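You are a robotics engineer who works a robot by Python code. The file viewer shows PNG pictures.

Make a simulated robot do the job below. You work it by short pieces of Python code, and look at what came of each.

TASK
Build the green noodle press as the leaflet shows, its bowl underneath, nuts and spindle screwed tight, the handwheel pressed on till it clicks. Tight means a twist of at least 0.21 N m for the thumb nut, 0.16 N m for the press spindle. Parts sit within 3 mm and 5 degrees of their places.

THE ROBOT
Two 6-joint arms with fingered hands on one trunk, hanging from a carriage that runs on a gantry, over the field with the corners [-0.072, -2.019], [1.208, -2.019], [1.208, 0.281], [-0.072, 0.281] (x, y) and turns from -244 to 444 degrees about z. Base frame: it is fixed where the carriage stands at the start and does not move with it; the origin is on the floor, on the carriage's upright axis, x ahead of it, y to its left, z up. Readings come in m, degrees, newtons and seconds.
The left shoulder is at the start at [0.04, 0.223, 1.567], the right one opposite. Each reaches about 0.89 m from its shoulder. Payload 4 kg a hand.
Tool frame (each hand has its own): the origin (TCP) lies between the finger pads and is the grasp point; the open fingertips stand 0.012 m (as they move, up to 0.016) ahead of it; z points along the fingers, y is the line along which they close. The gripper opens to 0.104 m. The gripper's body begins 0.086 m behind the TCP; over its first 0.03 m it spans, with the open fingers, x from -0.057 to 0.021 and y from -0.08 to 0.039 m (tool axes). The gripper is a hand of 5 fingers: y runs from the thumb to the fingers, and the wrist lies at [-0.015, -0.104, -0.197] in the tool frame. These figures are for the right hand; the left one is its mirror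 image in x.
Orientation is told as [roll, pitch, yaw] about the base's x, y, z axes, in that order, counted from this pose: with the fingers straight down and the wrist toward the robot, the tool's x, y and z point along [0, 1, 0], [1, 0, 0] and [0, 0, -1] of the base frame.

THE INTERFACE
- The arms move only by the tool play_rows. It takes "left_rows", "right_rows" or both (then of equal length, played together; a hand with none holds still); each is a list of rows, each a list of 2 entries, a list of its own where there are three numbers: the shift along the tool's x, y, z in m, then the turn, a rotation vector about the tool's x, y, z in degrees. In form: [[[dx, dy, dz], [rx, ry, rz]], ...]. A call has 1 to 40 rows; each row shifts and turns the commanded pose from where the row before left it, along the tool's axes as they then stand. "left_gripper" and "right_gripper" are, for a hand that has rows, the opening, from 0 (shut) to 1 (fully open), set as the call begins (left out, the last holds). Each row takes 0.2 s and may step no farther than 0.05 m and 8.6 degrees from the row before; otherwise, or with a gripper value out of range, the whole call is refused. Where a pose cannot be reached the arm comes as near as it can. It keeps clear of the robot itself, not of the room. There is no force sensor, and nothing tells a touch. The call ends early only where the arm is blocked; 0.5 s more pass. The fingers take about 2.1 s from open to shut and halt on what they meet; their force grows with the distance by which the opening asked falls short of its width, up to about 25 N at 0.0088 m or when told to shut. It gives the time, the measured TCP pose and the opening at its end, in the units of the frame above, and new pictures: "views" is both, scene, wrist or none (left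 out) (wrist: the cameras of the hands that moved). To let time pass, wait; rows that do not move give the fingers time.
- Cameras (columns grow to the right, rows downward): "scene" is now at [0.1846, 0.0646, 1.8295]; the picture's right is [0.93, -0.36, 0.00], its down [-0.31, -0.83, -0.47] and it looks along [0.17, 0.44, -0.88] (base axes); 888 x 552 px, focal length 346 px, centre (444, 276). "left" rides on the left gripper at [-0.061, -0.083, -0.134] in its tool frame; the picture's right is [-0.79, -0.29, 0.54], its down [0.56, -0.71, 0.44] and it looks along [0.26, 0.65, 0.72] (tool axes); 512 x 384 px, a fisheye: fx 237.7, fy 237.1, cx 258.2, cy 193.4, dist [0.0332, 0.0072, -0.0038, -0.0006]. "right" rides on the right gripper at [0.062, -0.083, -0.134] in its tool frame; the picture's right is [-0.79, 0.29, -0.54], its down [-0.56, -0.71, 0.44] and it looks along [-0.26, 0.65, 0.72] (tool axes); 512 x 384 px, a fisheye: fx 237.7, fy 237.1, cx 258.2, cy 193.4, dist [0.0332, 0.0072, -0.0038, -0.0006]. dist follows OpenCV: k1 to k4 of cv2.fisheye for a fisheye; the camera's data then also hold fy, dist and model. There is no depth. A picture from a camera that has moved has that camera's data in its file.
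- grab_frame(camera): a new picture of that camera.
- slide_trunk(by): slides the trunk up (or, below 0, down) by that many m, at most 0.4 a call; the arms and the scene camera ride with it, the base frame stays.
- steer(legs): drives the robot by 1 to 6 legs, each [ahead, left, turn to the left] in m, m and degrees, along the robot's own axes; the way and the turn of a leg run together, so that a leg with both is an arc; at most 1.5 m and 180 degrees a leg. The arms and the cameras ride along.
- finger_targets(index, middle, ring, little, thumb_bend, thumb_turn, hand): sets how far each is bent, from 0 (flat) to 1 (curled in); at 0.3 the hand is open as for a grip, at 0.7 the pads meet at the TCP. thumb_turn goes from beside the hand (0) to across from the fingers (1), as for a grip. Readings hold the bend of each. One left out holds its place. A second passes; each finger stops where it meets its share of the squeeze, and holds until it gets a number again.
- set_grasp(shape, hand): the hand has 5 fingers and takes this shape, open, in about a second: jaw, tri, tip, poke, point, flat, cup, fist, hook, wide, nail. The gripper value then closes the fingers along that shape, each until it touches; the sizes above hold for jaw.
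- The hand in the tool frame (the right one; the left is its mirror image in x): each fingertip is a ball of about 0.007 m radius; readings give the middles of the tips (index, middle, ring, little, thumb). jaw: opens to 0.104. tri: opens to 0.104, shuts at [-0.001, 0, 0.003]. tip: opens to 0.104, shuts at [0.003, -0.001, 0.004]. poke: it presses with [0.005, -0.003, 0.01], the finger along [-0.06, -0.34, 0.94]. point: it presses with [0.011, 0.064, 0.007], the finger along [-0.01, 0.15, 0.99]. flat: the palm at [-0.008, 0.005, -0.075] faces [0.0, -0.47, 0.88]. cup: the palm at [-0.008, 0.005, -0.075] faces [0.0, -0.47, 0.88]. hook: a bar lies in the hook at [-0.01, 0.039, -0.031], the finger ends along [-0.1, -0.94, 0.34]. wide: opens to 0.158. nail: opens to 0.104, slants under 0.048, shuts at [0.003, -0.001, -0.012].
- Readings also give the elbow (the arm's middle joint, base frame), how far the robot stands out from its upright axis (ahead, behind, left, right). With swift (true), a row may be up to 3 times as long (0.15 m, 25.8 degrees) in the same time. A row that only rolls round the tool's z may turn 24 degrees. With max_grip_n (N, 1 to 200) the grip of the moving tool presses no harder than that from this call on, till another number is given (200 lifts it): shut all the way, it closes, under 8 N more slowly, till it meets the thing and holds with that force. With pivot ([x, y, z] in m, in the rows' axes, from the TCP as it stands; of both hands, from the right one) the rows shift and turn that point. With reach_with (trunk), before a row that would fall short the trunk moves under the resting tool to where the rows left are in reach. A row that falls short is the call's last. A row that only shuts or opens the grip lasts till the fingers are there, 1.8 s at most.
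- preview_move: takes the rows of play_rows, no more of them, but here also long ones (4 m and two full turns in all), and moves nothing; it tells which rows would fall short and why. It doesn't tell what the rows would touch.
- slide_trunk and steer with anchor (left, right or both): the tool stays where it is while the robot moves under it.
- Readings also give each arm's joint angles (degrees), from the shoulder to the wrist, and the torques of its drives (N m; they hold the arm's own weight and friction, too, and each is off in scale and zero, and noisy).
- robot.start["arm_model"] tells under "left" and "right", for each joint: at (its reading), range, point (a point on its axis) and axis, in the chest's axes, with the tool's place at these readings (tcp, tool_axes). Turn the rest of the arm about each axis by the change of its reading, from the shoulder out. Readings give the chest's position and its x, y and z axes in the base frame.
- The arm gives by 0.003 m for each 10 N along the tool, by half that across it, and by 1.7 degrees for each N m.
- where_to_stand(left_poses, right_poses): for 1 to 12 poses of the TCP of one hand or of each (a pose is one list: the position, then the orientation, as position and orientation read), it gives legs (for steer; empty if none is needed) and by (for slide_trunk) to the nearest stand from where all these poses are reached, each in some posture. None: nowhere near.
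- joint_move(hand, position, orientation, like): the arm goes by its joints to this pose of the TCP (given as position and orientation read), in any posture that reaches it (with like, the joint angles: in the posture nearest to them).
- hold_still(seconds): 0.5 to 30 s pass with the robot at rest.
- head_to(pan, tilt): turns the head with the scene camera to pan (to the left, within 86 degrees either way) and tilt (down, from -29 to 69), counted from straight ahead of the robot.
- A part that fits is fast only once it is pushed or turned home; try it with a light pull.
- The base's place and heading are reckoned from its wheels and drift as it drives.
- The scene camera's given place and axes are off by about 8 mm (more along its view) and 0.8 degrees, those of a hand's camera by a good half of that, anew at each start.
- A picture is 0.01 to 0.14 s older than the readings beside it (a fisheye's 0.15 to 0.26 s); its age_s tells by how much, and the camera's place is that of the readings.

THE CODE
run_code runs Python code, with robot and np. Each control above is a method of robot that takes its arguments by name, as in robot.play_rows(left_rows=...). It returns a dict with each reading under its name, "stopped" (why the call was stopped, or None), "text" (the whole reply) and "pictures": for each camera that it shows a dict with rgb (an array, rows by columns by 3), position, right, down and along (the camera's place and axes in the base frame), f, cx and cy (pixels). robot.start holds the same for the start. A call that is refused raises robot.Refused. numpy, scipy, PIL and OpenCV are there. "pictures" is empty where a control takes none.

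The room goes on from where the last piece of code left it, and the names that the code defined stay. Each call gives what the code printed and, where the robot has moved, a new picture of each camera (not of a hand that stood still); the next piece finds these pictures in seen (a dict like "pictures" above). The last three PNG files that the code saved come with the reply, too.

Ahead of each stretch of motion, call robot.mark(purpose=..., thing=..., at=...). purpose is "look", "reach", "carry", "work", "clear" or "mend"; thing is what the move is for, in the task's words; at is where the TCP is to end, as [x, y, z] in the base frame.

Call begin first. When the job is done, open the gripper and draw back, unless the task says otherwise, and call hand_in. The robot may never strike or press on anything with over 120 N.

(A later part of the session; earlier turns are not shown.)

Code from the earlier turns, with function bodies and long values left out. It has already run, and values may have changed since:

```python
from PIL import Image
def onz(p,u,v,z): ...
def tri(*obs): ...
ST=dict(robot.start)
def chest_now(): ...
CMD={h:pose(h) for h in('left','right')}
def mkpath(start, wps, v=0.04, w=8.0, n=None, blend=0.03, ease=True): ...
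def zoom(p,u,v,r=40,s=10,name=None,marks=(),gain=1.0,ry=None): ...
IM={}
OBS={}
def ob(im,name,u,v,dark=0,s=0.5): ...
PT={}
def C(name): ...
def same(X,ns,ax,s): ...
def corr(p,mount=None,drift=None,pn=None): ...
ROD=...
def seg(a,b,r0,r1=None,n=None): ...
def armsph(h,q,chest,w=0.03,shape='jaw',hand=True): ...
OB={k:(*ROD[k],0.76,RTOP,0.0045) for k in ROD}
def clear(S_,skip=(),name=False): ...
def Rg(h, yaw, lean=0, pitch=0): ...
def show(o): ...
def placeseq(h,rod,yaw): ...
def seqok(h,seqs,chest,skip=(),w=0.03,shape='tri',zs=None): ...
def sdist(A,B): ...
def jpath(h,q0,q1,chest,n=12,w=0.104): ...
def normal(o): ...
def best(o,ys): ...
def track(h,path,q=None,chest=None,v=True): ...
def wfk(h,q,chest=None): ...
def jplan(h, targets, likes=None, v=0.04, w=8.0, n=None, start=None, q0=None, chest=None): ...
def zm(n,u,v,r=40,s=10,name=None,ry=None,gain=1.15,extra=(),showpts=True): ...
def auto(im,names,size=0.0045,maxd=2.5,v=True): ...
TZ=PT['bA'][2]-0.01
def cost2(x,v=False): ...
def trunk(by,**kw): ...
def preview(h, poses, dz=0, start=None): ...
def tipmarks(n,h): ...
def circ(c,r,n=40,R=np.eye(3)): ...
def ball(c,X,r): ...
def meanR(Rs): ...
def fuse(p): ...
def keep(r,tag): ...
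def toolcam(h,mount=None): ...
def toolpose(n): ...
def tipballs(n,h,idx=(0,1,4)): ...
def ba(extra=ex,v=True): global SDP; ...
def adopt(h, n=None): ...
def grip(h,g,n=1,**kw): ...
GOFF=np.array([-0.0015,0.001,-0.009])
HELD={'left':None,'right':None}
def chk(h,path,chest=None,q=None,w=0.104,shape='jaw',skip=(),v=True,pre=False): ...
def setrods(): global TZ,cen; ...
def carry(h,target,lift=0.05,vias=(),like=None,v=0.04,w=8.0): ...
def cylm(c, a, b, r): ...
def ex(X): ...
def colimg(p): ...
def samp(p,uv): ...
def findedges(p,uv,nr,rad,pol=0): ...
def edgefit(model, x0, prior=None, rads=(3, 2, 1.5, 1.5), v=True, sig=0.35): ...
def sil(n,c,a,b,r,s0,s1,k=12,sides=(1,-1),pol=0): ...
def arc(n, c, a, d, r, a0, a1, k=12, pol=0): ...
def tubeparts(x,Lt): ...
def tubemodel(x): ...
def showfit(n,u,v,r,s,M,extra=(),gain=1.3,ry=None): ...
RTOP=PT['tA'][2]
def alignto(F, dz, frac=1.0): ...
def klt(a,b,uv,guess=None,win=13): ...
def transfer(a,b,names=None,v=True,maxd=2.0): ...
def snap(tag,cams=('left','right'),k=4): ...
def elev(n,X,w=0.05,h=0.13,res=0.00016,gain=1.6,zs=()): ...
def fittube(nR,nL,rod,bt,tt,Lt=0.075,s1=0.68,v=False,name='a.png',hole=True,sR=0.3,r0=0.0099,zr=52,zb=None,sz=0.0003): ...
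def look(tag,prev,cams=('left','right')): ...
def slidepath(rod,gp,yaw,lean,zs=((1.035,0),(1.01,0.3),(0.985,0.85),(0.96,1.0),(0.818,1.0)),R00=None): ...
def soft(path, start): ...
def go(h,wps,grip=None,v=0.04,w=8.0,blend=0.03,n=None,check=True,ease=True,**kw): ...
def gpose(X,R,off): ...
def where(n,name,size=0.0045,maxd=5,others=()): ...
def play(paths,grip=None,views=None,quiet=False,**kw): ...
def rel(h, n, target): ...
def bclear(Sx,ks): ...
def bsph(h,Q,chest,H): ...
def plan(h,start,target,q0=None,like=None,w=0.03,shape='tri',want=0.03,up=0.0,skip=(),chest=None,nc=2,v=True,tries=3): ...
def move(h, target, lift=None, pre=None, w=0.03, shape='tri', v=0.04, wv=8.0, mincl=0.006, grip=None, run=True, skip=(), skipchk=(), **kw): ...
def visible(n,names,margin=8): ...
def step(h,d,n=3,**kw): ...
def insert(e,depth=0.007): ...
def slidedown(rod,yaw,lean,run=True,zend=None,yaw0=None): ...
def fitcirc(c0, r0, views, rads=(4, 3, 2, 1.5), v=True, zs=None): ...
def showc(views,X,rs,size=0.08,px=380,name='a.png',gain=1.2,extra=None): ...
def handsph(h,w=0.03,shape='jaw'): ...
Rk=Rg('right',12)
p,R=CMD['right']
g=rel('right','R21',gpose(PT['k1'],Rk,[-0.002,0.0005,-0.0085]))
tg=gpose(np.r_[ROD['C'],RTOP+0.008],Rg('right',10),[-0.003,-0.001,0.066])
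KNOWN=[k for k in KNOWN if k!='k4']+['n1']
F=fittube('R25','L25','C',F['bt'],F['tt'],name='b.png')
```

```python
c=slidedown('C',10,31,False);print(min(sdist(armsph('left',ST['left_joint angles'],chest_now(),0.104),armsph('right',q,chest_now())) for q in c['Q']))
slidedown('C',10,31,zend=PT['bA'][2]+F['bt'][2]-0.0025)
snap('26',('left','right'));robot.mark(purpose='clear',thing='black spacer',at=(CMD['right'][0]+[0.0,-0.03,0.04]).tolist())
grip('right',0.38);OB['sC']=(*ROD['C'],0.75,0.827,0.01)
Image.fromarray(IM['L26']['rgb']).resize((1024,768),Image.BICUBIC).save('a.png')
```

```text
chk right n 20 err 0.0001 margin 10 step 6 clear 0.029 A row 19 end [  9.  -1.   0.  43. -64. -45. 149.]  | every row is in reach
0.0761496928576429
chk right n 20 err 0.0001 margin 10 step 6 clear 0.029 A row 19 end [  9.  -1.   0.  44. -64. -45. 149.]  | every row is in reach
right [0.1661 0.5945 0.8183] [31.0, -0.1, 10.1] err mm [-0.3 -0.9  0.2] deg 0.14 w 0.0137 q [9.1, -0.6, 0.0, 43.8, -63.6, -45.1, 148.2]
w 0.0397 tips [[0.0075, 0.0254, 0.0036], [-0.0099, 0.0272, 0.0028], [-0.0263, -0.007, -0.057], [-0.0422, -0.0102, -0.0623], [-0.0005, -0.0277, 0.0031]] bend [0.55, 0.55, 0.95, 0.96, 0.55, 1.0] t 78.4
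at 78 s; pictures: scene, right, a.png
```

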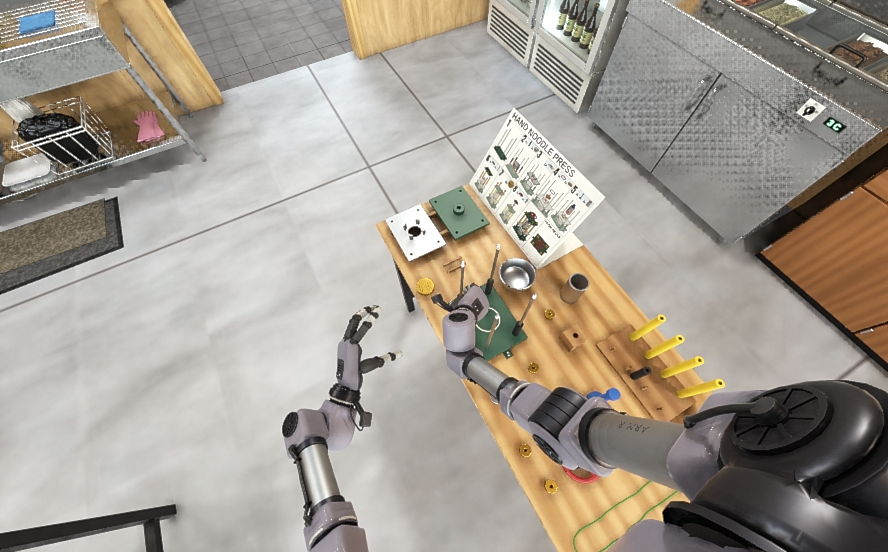

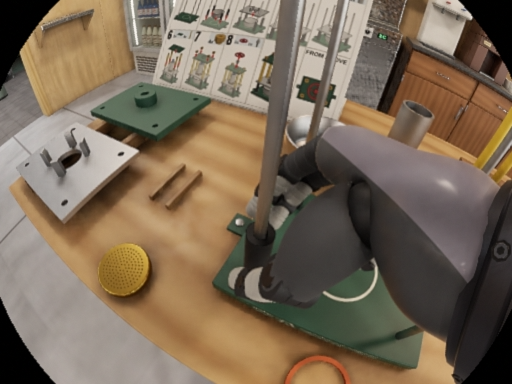

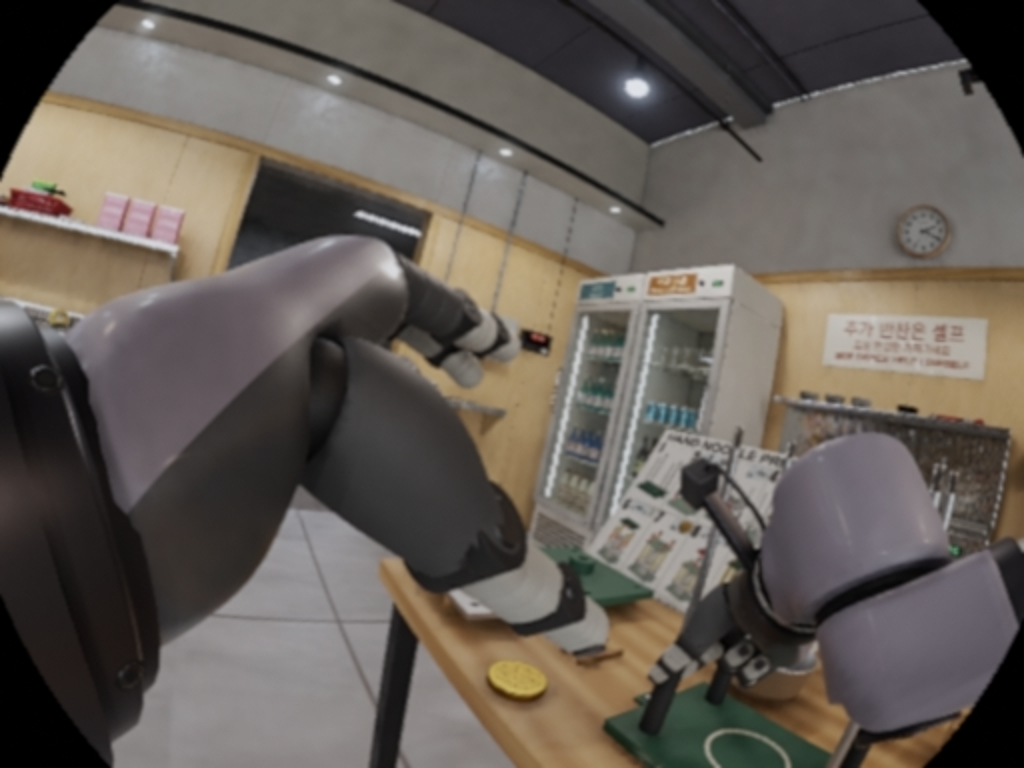

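```python
SEEDS=np.array([[-25,15,0,100,-20,-60,90],[-50,25,0,100,-20,-60,130],[-10,15,0,100,10,-60,0]],float)
ch=np.array(chest_now())
for zc in(1.48,1.51,1.53,1.55):
    ys=list(range(-45,31,15))
    o=normal(seqok('right',[[(PT['k3']+[0,0,0.06],Rg('right',y)),(PT['k3']-[0,0,0.012],Rg('right',y))] for y in ys],ch,skip=('k3',),zs=[zc]*2,w=0.042))
    print(zc,'k3',[(y,round(m),round(c,3)) for y,(m,c,q) in zip(ys,o)])
    for yaw in(30,40,50):
        sq=[(np.r_[ROD['A'],1.105],Rg('right',yaw))]+slidepath('A',np.array([-0.004,0,0.0035]),yaw,31)
        o=normal(seqok('right',[sq],ch,skip=('A',),zs=[zc]*6))[0]
        t=preview('right',[((0.15,0.53,0.95+zc-1.48),Rg('right',15,20))]+sq,zc-ch[2]).split('\n')[0]
        print('    A',yaw,round(o[0]),round(o[1],3),[q.round().astype(int).tolist() for q in o[2][::5]] if o[2] else None,t[:100])
```

```text
1.48 k3 [(-45, 8, np.float64(0.02)), (-30, 13, np.float64(0.021)), (-15, 10, np.float64(0.02)), (0, 6, np.float64(0.018)), (15, 3, np.float64(0.013)), (30, -1, -1)]
    A 30 9 0.041 [[-4, -14, 0, 125, -49, -100, 53], [-21, 1, 0, 74, -65, -30, 136]] right hand would fall short: row 2, 3 (row 2: the arm would meet the robot's body; short by 0.059 m 
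    A 40 10 0.032 [[-7, -13, 0, 128, -44, -96, 45], [-23, 4, 0, 75, -62, -22, 130]] right hand would fall short: row 2 (row 2: the arm would meet the robot's body; short by 0.038 m and
    A 50 12 0.019 [[-9, -11, 0, 132, -38, -93, 37], [-23, 6, 0, 75, -54, -14, 118]] every row is in reach
1.51 k3 [(-45, 13, np.float64(0.02)), (-30, 19, np.float64(0.021)), (-15, 15, np.float64(0.02)), (0, 12, np.float64(0.018)), (15, 8, np.float64(0.013)), (30, 6, np.float64(0.004))]
    A 30 10 0.041 [[-7, -13, 0, 122, -48, -95, 57], [-18, 2, 0, 65, -75, -28, 148]] right hand would fall short: row 2 (row 2: the arm would meet the robot's body; short by 0.03 m and 
    A 40 11 0.032 [[-10, -12, 0, 125, -43, -91, 49], [-19, 5, 0, 65, -77, -19, 147]] every row is in reach
    A 50 13 0.019 [[-12, -10, 0, 128, -37, -88, 41], [-20, 10, 0, 64, -84, -10, 152]] every row is in reach
1.53 k3 [(-45, 16, np.float64(0.02)), (-30, 22, np.float64(0.021)), (-15, 19, np.float64(0.02)), (0, 15, np.float64(0.018)), (15, 12, np.float64(0.013)), (30, 10, np.float64(0.004))]
    A 30 10 0.041 [[-9, -13, 0, 119, -47, -93, 60], [-16, 3, 0, 58, -82, -26, 158]] right hand would fall short: row 2 (row 2: the arm would meet the robot's body; short by 0.02 m and 
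    A 40 11 0.032 [[-11, -11, 0, 122, -42, -88, 52], [-17, 6, 0, 58, -89, -17, 161]] every row is in reach
    A 50 -1 -1 None every row is in reach
1.55 k3 [(-45, 18, np.float64(0.02)), (-30, 25, np.float64(0.021)), (-15, 22, np.float64(0.02)), (0, 19, np.float64(0.018)), (15, 16, np.float64(0.013)), (30, 13, np.float64(0.004))]
    A 30 4 0.041 [[-10, -12, 0, 116, -46, -90, 63], [-13, 3, 0, 51, -91, -25, 168]] right hand would fall short: row 2 (row 2: the arm would meet the robot's body; short by 0.004 m and
    A 40 -1 -1 None every row is in reach
    A 50 -1 -1 None right hand would fall short: row 7 (row 7: joint 6 at its end (1 is at the shoulder); short by 0.013
at 78 s; pictures: scene
```

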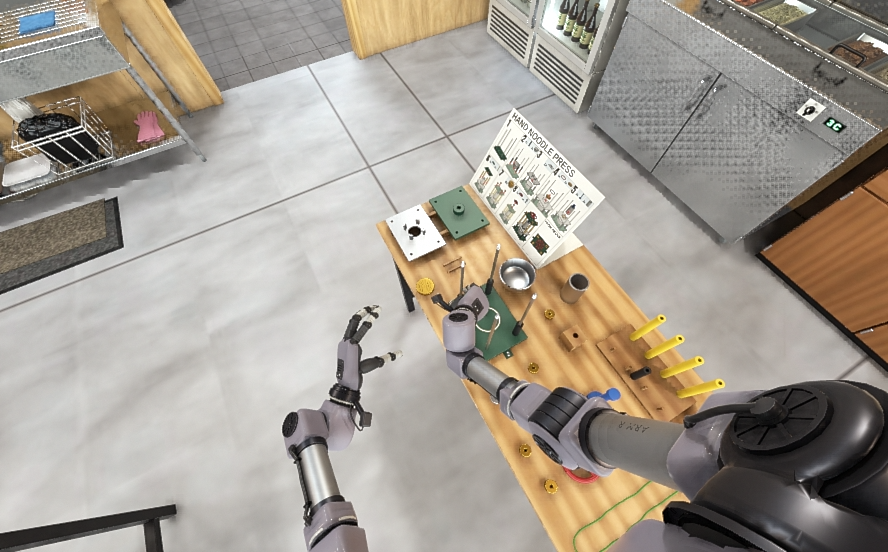

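```python
auto('R15',['n2'],v=False);ob('R15','bA',133.7,101.5);ob('R15','sR',180.2,147.6);ba(ex,v=False)
print('spindle foot',onz(C('R14'),49,158.5,TZ+0.001),'top',tri((C('R14'),40.5,98.5),(C('S5'),493,401),(C('S4'),400.5,533)))
print('plunger top',tri((C('S6'),599,399.5),(C('L0'),507.5,240.7),(C('S4'),381.5,409),(C('R23'),355,317)))
print('barrel top',tri((C('R21'),67,247.5),(C('R7'),172.5,114),(C('R6'),161.5,192),(C('L4'),408.5,233.5)))
zoom(IM['R14'],45,130,45,9,'a.png',gain=1.1)
```

```text
big R6 k3 [-0.1 -1. ]
 big R24 ringc [1.1 0.5]
 big R15 bA [-0.7 -1.6]
spindle foot [0.1109 0.3128 0.7418] top (array([0.1128, 0.3134, 0.8245]), [0.001, 0.0018, 0.0008])
plunger top (array([0.3489, 0.1799, 0.8622]), [0.0001, 0.0008, 0.0017, 0.0018])
barrel top (array([0.4859, 0.4631, 0.8323]), [0.0015, 0.0004, 0.0012, 0.0011])
at 78 s; pictures: a.png
```

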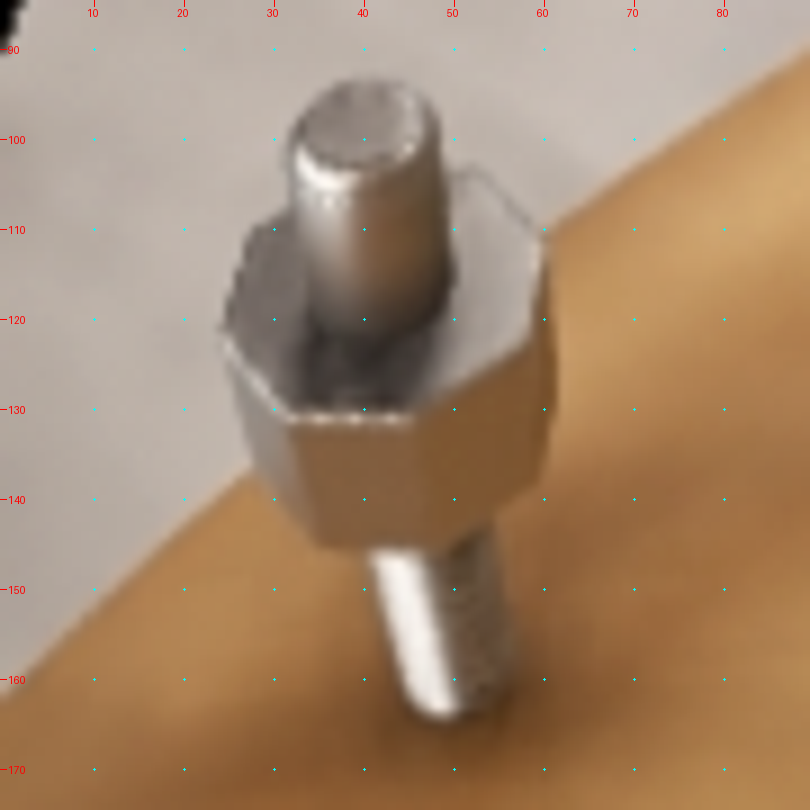

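```python
OBS.pop(('R15','bA'));OBS.pop(('R24','ringc'))
OB['spindle']=(0.112,0.313,TZ,0.835,0.025);OB['plunger']=(0.349,0.18,TZ,0.865,0.026);OB['barrel']=(0.485,0.462,TZ,0.85,0.03)
Rk=Rg('right',-22);p,R=CMD['right']
robot.mark(purpose='reach',thing='black spacer',at=(PT['k3']-[0,0,0.009]).tolist())
path=move('right',gpose(PT['k3']+[0,0,0.028],Rk,GOFF),lift=-0.04*R[:,2]+[-0.005,-0.008,0],pre=[0,0,0.025],w=0.04,mincl=0.004,run=False,nc=4,like=[-55,25,0,100,-20,-60,130])
print(np.array([p for p,R in path]).round(3).tolist())
```

```text
chk right n 49 err 0.0001 margin 6 step 11 clear -0.013 C row 3 end [-47.  32.   0.  91.   1. -71. 144.]  | every row is in reach
[[0.166, 0.585, 0.83], [0.161, 0.573, 0.857], [0.142, 0.598, 0.881], [0.122, 0.623, 0.905], [0.103, 0.649, 0.929], [0.084, 0.674, 0.953], [0.067, 0.694, 0.984], [0.05, 0.712, 1.015], [0.034, 0.731, 1.047], [0.019, 0.748, 1.079], [0.007, 0.759, 1.116], [-0.004, 0.771, 1.152], [0.003, 0.773, 1.189], [0.034, 0.759, 1.169], [0.062, 0.744, 1.145], [0.088, 0.727, 1.12], [0.114, 0.709, 1.095], [0.14, 0.692, 1.071], [0.167, 0.67, 1.051], [0.195, 0.647, 1.033], [0.222, 0.624, 1.016], [0.25, 0.6, 0.999], [0.278, 0.576, 0.986], [0.307, 0.549, 0.978], [0.335, 0.522, 0.971], [0.364, 0.495, 0.964], [0.394, 0.468, 0.962], [0.423, 0.441, 0.963], [0.453, 0.415, 0.964], [0.486, 0.392, 0.963], [0.518, 0.372, 0.959], [0.538, 0.364, 0.944], [0.543, 0.365, 0.927], [0.542, 0.37, 0.91], [0.536, 0.377, 0.895], [0.531, 0.383, 0.884], [0.529, 0.385, 0.88], [0.544, 0.369, 0.892], [0.565, 0.344, 0.915], [0.581, 0.318, 0.941], [0.591, 0.29, 0.968], [0.587, 0.256, 0.986], [0.569, 0.224, 0.973], [0.548, 0.204, 0.946], [0.525, 0.192, 0.916], [0.498, 0.185, 0.887], [0.482, 0.183, 0.86], [0.481, 0.182, 0.848], [0.481, 0.182, 0.844]]
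Traceback (most recent call last):
  File "code66", line 6, in <module>
    path=move('right',gpose(PT['k3']+[0,0,0.028],Rk,GOFF),lift=-0.04*R[:,2]+[-0.005,-0.008,0],pre=[0,0,0.025],w=0.04,mincl=0.004,run=False,nc=4,like=[-55,25,0,100,-20,-60,130])
  File "code54", line 50, in move
    if not(c['ok'] and c['cl']>mincl and c['step']<30): print(np.array([p for p,R in path]).round(3).tolist());raise RuntimeError('path not good')
                                                                                                               ^^^^^^^^^^^^^^^^^^^^^^^^^^^^^^^^^^^
RuntimeError: path not good
at 78 s; pictures: scene
```

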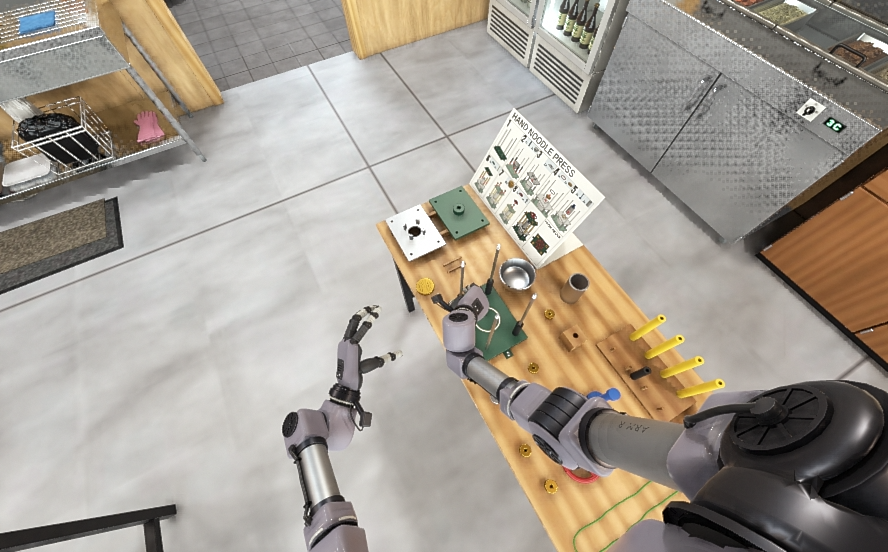

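```python
def move(h,target,lift=None,pre=None,w=0.03,shape='tri',v=0.04,wv=8.0,mincl=0.006,grip=None,run=True,skip=(),skipchk=(),out=(),into=(),**kw):
    p,R=CMD[h];A=([(p+np.array(lift),R)] if lift is not None else [])+list(out)
    B=list(into)+([(target[0]+np.array(pre),target[1])] if pre is not None else [])+[target]
    a=A[-1] if A else (p,R);q0=track(h,mkpath(CMD[h],A),v=False)[0][-1] if A else None
    wps=A+plan(h,a,B[0],q0=q0,w=w,shape=shape,skip=skip,**kw)+B[1:]
    bl=min([0.025]+[np.linalg.norm(x)/2 for x in(lift,pre) if x is not None])
    path=soft(mkpath(CMD[h],wps,v,wv,blend=bl),CMD[h])
    c=chk(h,path,w=w,shape=shape,pre=True,skip=tuple(skip)+tuple(skipchk))
    fine=chk(h,mkpath(CMD[h],path,0.012,3,blend=0,ease=False)[1:],w=w,shape=shape,skip=tuple(skip)+tuple(skipchk),v=False)
    if not(c['ok'] and min(c['cl'],fine['cl'])>mincl and c['step']<30): print(fine['cl'],np.array([p for p,R in path]).round(3).tolist());raise RuntimeError('path not good')
    if run: play({h:path},{h:grip})
    return path
p,R=CMD['right']
outs=[(np.array([0.168,0.565,0.97]),Rg('right',10,26)),(np.array([0.175,0.555,1.06]),Rg('right',14,10)),(np.array([0.27,0.50,1.075]),Rg('right',14,0))]
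path=move('right',gpose(PT['k3']+[0,0,0.028],Rk,GOFF),lift=-0.04*R[:,2]+[0,-0.005,0],out=outs,pre=[0,0,0.03],w=0.04,mincl=0.004,run=False,like=[-55,25,0,100,-20,-60,130])
print(np.array([p for p,R in path]).round(3).tolist())
```

```text
chk right n 24 err 0.0001 margin 6 step 12 clear 0.009 sC row 0 end [-47.  32.   0.  91.   1. -71. 144.]  | every row is in reach
[[0.168, 0.586, 0.831], [0.17, 0.571, 0.857], [0.169, 0.568, 0.896], [0.169, 0.567, 0.935], [0.168, 0.564, 0.974], [0.171, 0.56, 1.012], [0.175, 0.556, 1.051], [0.204, 0.538, 1.065], [0.237, 0.519, 1.07], [0.271, 0.5, 1.072], [0.301, 0.487, 1.051], [0.329, 0.471, 1.03], [0.352, 0.448, 1.008], [0.367, 0.419, 0.987], [0.375, 0.386, 0.968], [0.382, 0.352, 0.951], [0.389, 0.318, 0.934], [0.401, 0.285, 0.917], [0.419, 0.254, 0.902], [0.441, 0.225, 0.889], [0.467, 0.197, 0.879], [0.481, 0.182, 0.86], [0.481, 0.182, 0.848], [0.481, 0.182, 0.844]]
at 78 s; pictures: scene
```

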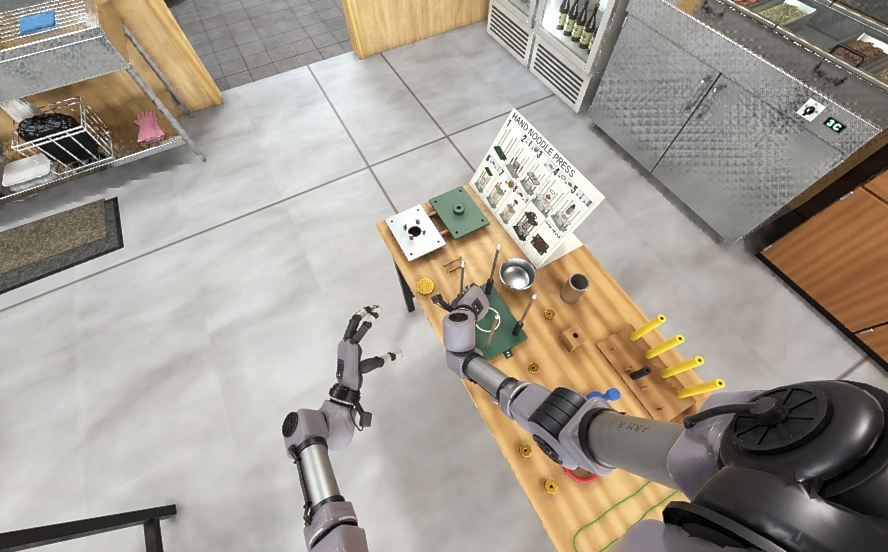

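```python
def rowcl(h,path,w=0.04,shape='tri',skip=(),chest=None,q=None):
    ch=np.array(chest_now() if chest is None else chest);Q,E=track(h,path,v=False,chest=ch,q=q);o=[clear(armsph(h,q,ch,w,shape),skip,name=True) for q in Q];print(' '.join('%d:%s'%(1000*a,b) for a,b in o));return np.array([a for a,b in o])
cl=rowcl('right',path);assert cl[2:-3].min()>0.012
play({'right':path});snap('27',('right',));where('R27','k3',others=visible('R27',['blk','y1','y2']))
zm('R27',200,240,120,5,'a.png',ry=100,extra=tipballs('R27','right'))
```

```text
8:sC 12:A 12:A 13:A 17:C 21:C 37:C 61:D 66:D 66:B 39:B 29:B 33:B 44:B 66:B 57:B 63:B 82:B 65:plunger 52:k3 29:y2 22:y3 15:k3 13:k3
right [0.4829 0.1825 0.8455] [-0.4, -0.1, -22.0] err mm [1.6 0.  1. ] deg 0.41 w 0.0397 q [-47.1, 32.7, 0.0, 91.5, 1.4, -71.5, 143.5]
R27 k3(-2.2,0.2) y1(-1.9,-3.8) y2(0.6,-4.7)
 big R6 k3 [-0.4 -1. ]
 big R24 k3 [ 1.  -0.2]
 big R27 k3 [ 1.1 -0.4]
 big R27 y2 [-0.6  1.8]
k3 in tool [-0.0003 -0.0014  0.0197] tool-cmd [ 1.5 -1.1  1.2]
at 84 s; pictures: scene, right, a.png
```

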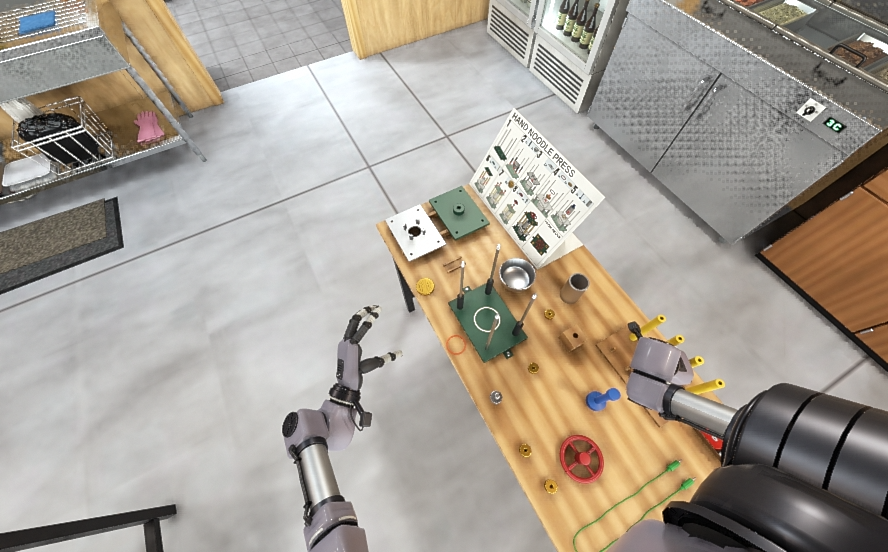

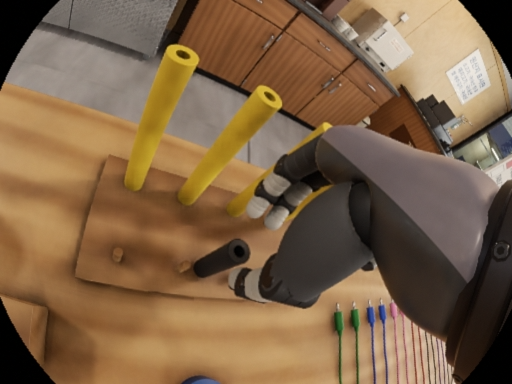

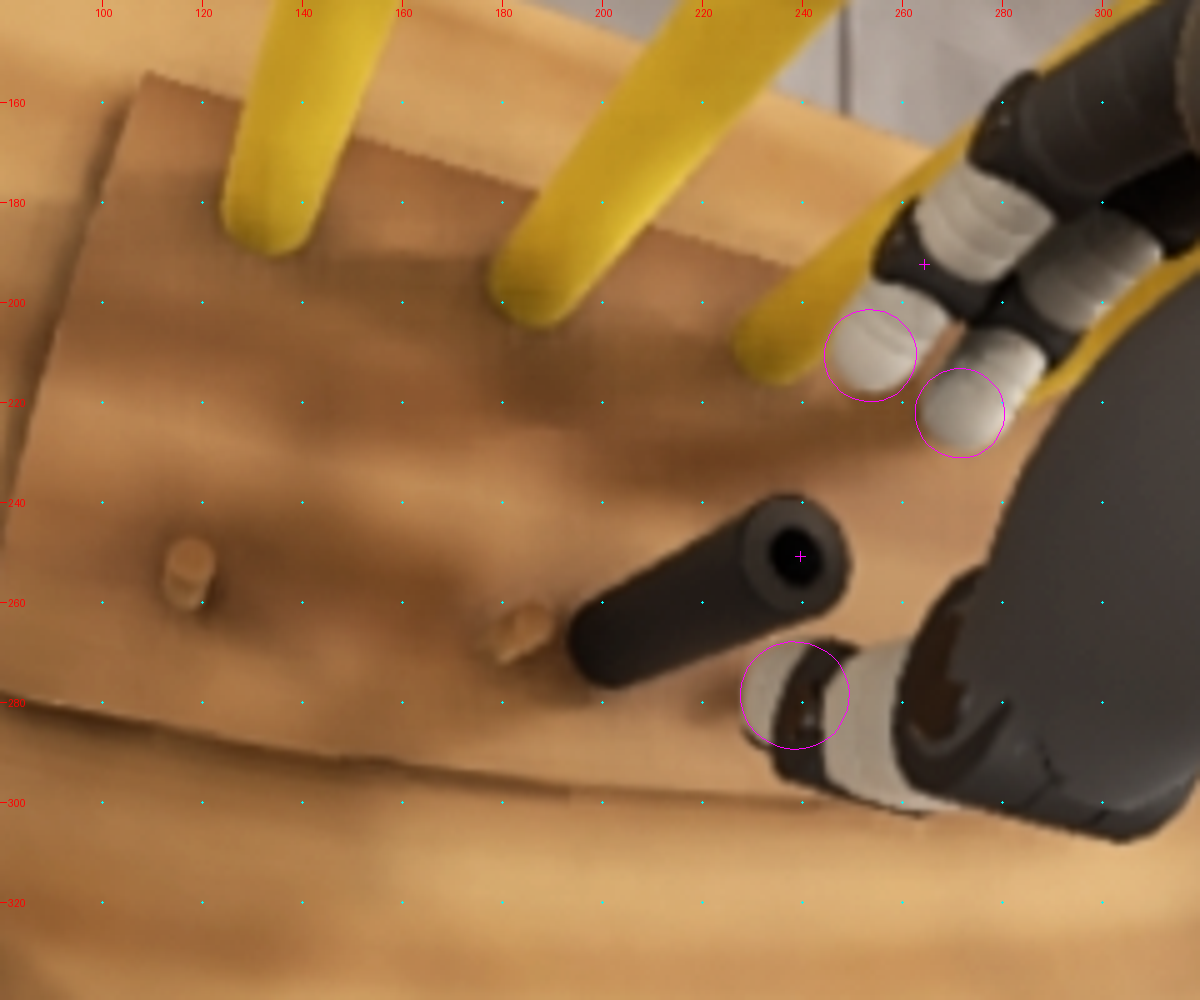

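```python
for n in('R23','R24','R25'): OBS.pop((n,'k3'),None)
im=zm('R27',225,78,70,8,ry=45);ba(ex)
p,R=toolpose('R27');X=onz(C('R27'),*OBS[('R27','k3')][:2],PT['k3'][2]);print(R.T@(X-p))
g=rel('right','R27',gpose(X,Rk,[-0.002,0.0005,-0.009]))
go('right',[(g[0]+[0,0,0.016],g[1]),g],v=0.012,blend=0.005)
grip('right',0.0,max_grip_n=8)
snap('28',('right',));del OB['k3'];HELD['right']=seg((-0.003,0,-0.009),(-0.003,0,0.058),0.011)
assert 0.007<ST['right_grip_width']<0.02
im.save('b.png')
robot.mark(purpose='carry',thing='black spacer',at=[*ROD['A'],0.82]);setrods()
tg=gpose(np.r_[ROD['A'],RTOP+0.008],Rg('right',56),[-0.004,-0.001,0.065])
path=move('right',tg,lift=[0,0,0.05],pre=[0,0,0.012],w=0.02,up=1,mincl=0.003,run=False,like=[-9,-9,0,132,-35,-92,35],nc=3)
print(np.array([p for p,R in path]).round(3).tolist());rowcl('right',path)
```

```text
cost 190.5 nobs 423
scene [ 7.3  2.9 20.3] [-0.14 -0.45  0.54] sd [2.2 2.  0.9] [0.1  0.12 0.07]
left [-2.2  5.9  0.4] [-0.16  0.21 -0.04] sd [0.7 0.9 0.7] [0.08 0.09 0.06]
right [0.5 0.1 3.5] [-0.18  0.84 -0.33] sd [0.4 0.3 0.4] [0.04 0.04 0.04]
drift {0: [-1.52, 1.27, -0.01], 1: [0.7, 1.93, -0.04], 2: [0.0, 0.0, 0.0]}
 big R6 k3 [-0.3 -1. ]
 big R27 k3 [ 1.1 -0.5]
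 big R27 y2 [-0.6  1.4]
[ 0.0006 -0.0024  0.0192]
right [0.4801 0.1853 0.8186] [0.0, -0.2, -21.9] err mm [ 0.5 -0.5  2.3] deg 0.52 w 0.0397 q [-42.1, 28.7, 0.0, 84.3, -2.2, -68.4, 141.4]
w 0.0113 tips [[0.0062, 0.011, 0.0032], [-0.0102, 0.0124, 0.0038], [-0.0262, -0.0069, -0.0625], [-0.0421, -0.0102, -0.0654], [0.0, -0.0146, 0.0027]] bend [0.67, 0.66, 0.99, 1.0, 0.64, 1.0] t 86.8
chk right n 18 err 0.0000 margin 5 step 12 clear 0.027 y2 row 0 end [-11.  -9.   0. 131. -33. -90.  35.] held 0.004 A row 17 | every row is in reach
[[0.48, 0.186, 0.831], [0.479, 0.186, 0.862], [0.456, 0.205, 0.883], [0.431, 0.225, 0.903], [0.407, 0.245, 0.924], [0.382, 0.265, 0.944], [0.357, 0.285, 0.964], [0.333, 0.304, 0.986], [0.314, 0.321, 1.013], [0.298, 0.336, 1.044], [0.284, 0.348, 1.076], [0.268, 0.361, 1.098], [0.248, 0.377, 1.105], [0.222, 0.398, 1.105], [0.194, 0.422, 1.103], [0.17, 0.441, 1.103], [0.167, 0.444, 1.094], [0.166, 0.444, 1.092]]
23:y2 23:y2 39:y2 53:plunger 66:plunger 90:plunger 102:B 111:B 110:B 97:B 90:B 90:B 84:B 81:B 80:A 77:A 68:A 66:A
at 87 s; pictures: scene, right, b.png
```

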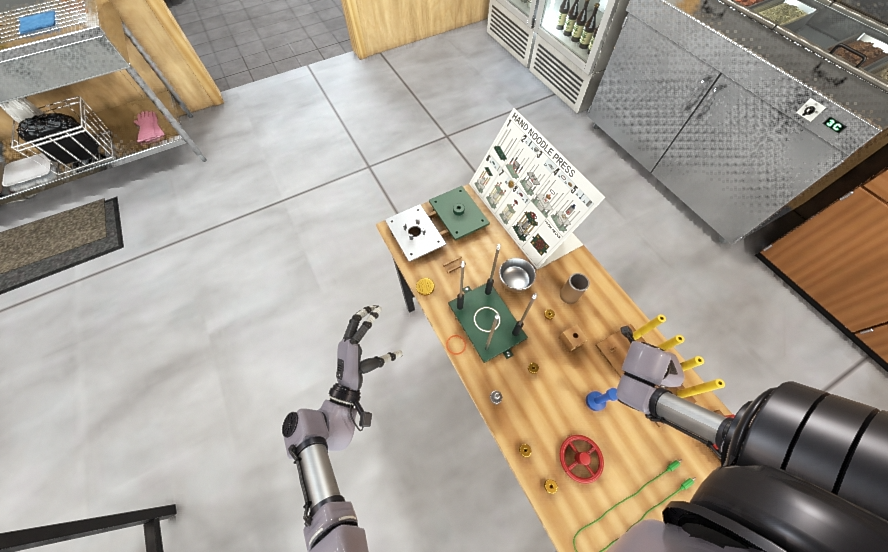

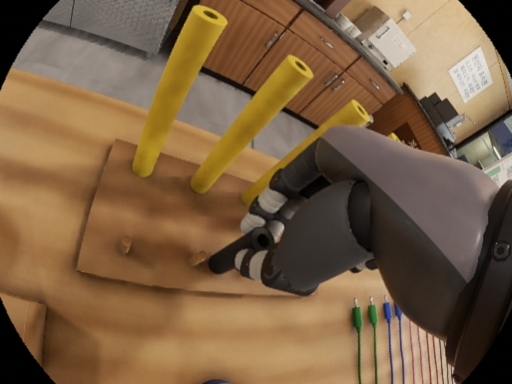

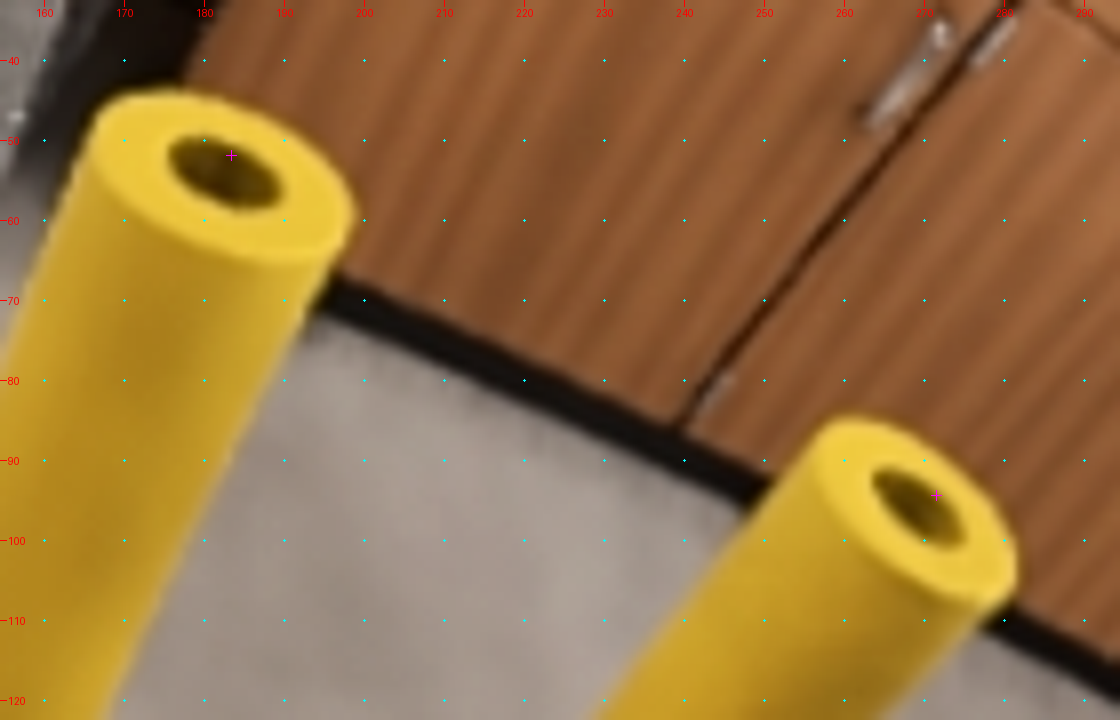

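```python
ob('R27','y1',182.6,54.1,0,0.4);ob('R27','y2',269.1,96.0,0,0.4);ba(ex);setrods();RTOP=PT['tA'][2]
play({'right':path})
snap('29');transfer('L25','L29',v=False)
auto('R29',visible('R29',[k for k in KNOWN if k[0] not in 'ky']),maxd=3);ba(ex,v=False)
F=fittube('R29','L29','A',[-0.003,0,0.067],[-0.003,0.001,-0.008],sz=0.001)
zm('R29',160,230,150,4.5,'b.png',ry=104)
```

```text
cost 173.3 nobs 423
scene [ 7.3  2.6 19.9] [-0.15 -0.46  0.56] sd [2.2 2.  0.9] [0.1  0.12 0.07]
left [-2.2  6.   0.6] [-0.19  0.21 -0.02] sd [0.7 0.9 0.7] [0.08 0.09 0.06]
right [0.5 0.2 3.6] [-0.17  0.83 -0.3 ] sd [0.4 0.3 0.4] [0.04 0.04 0.04]
drift {0: [-1.25, 0.9, -0.01], 1: [0.81, 1.68, -0.05], 2: [0.0, 0.0, 0.0]}
right [0.1652 0.4435 1.0913] [-0.1, 0.2, 56.1] err mm [-0.5 -0.9 -0.2] deg 0.25 w 0.0117 q [-11.0, -9.0, 0.0, 131.3, -33.2, -90.2, 34.3]
R29 boss(0.4,0.2) gA(-0.1,-0.6) gB(0.4,0.1) gC(0.5,0.4) gD(0.3,0.2) mA(0.6,0.2) mB(0.5,0.1) mC(0.6,0.6) mD(0.6,0.5) n2(0.5,0.3)
bottom-tip [-1.82  0.72  6.34] rod-BA [-0.05  0.12] in tool [-0.002   0.0001  0.0668] [-0.0025 -0.0003 -0.0082] tilt [ 0.2  -0.23]
at 91 s; pictures: scene, right, a.png, b.png
```

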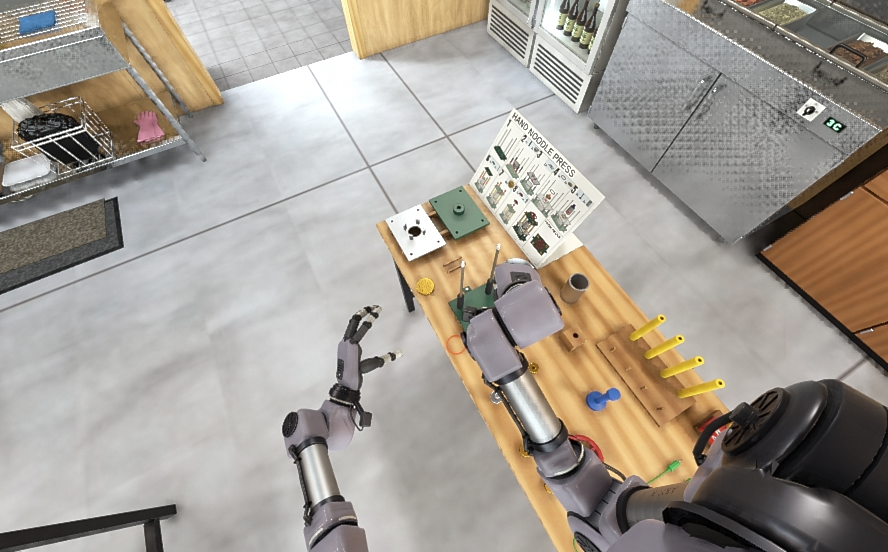

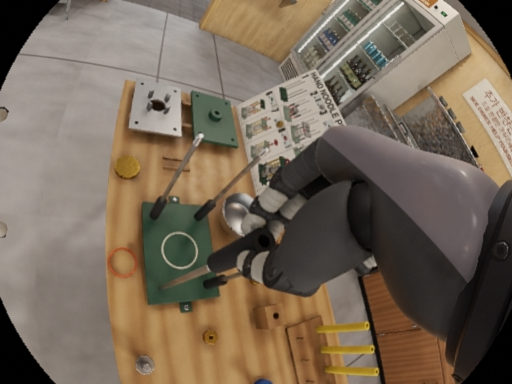

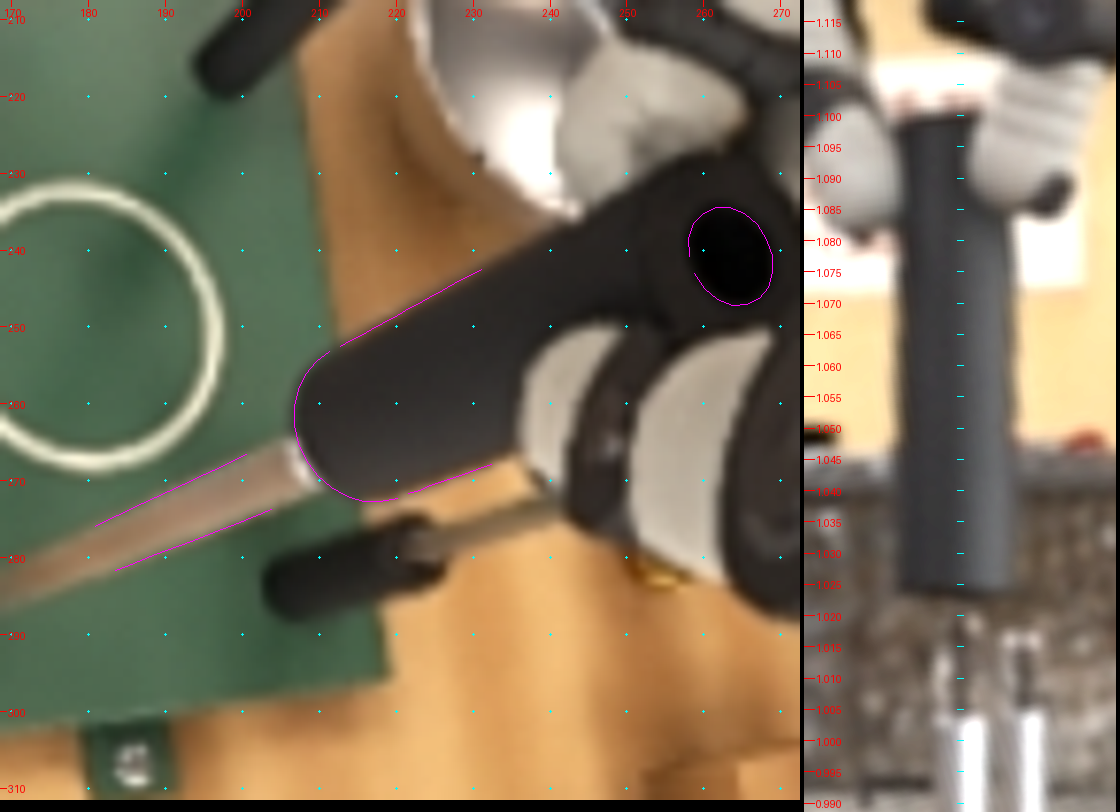

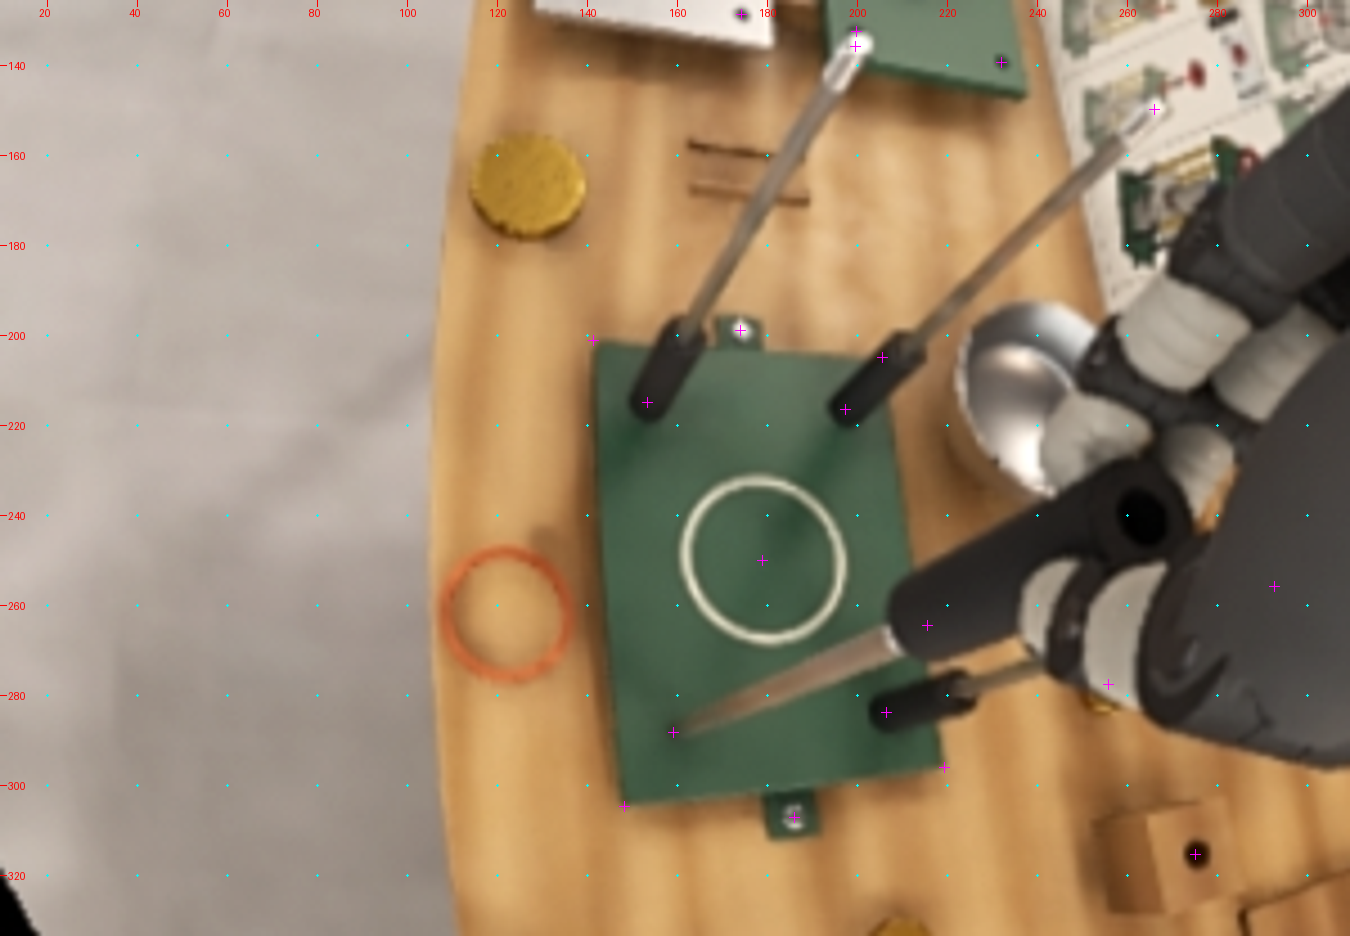

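```python
OBS.pop(('R29','gA'));auto('R29',['blk'],v=False)
for n,u,v,s in [('bC',141.3,201,0.5),('ringc',179,250,0.4),('sL',174,198.8,0.5),('sR',185.8,307,0.5),('bA',148,304.7,0.5),('bB',219.2,295.7,0.5),('tC',200,135.5,0.5)]: ob('R29',n,u,v,0,s)
ba(ex,v=False)
F=fittube('R29','L29','A',F['bt'],F['tt'],zb=1.024)
step('right',-F['e']+[0,0,0.003],2)
look('30','29');F=fittube('R30','L30','A',F['bt'],F['tt'])
assert np.hypot(*F['e'][:2])<0.004
insert(F['e']);look('31','30');F=fittube('R31','L31','A',F['bt'],F['tt'],name='b.png')
for yaw,l in((35,30),(40,30),(45,30)): slidedown('A',yaw,l,False,yaw0=50)
```

```text
bottom-tip [-1.54  0.8   5.46] rod-BA [-0.04  0.09] in tool [-0.0022  0.0003  0.0675] [-0.0029  0.0001 -0.0075] tilt [ 0.38 -0.18]
right [0.1671 0.4441 1.0885] [-0.1, 0.2, 56.1] err mm [-0.1  0.5 -0.6] deg 0.25 w 0.0117 q [-11.4, -8.1, 0.0, 130.9, -32.4, -89.8, 35.2]
bottom-tip [1.   1.25 2.43] rod-BA [-0.07  0.18] in tool [-0.0021  0.0004  0.0675] [-0.0026 -0.0001 -0.0075] tilt [ 0.14 -0.36]
right [0.1641 0.4431 1.0787] [-0.1, 0.2, 56.1] err mm [-2.1  0.8 -1. ] deg 0.25 w 0.0116 q [-12.3, -8.4, 0.0, 129.8, -32.6, -88.0, 36.1]
bottom-tip [-0.52  0.84 -6.62] rod-BA [-0.04  0.1 ] in tool [-0.0022  0.0003  0.0675] [-0.0026  0.     -0.0075] tilt [ 0.13 -0.17]
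chk right n 21 err 0.0000 margin 14 step 8 clear 0.037 B row 10 end [-22.   2.   0.  74. -63. -27. 132.]  | every row is in reach
chk right n 21 err 0.0001 margin 14 step 7 clear 0.032 B row 18 end [-22.   4.   0.  74. -61. -22. 128.]  | every row is in reach
chk right n 20 err 0.0001 margin 14 step 8 clear 0.026 B row 8 end [-23.   5.   0.  74. -58. -18. 123.]  | every row is in reach
at 93 s; pictures: scene, right, a.png, b.png
```

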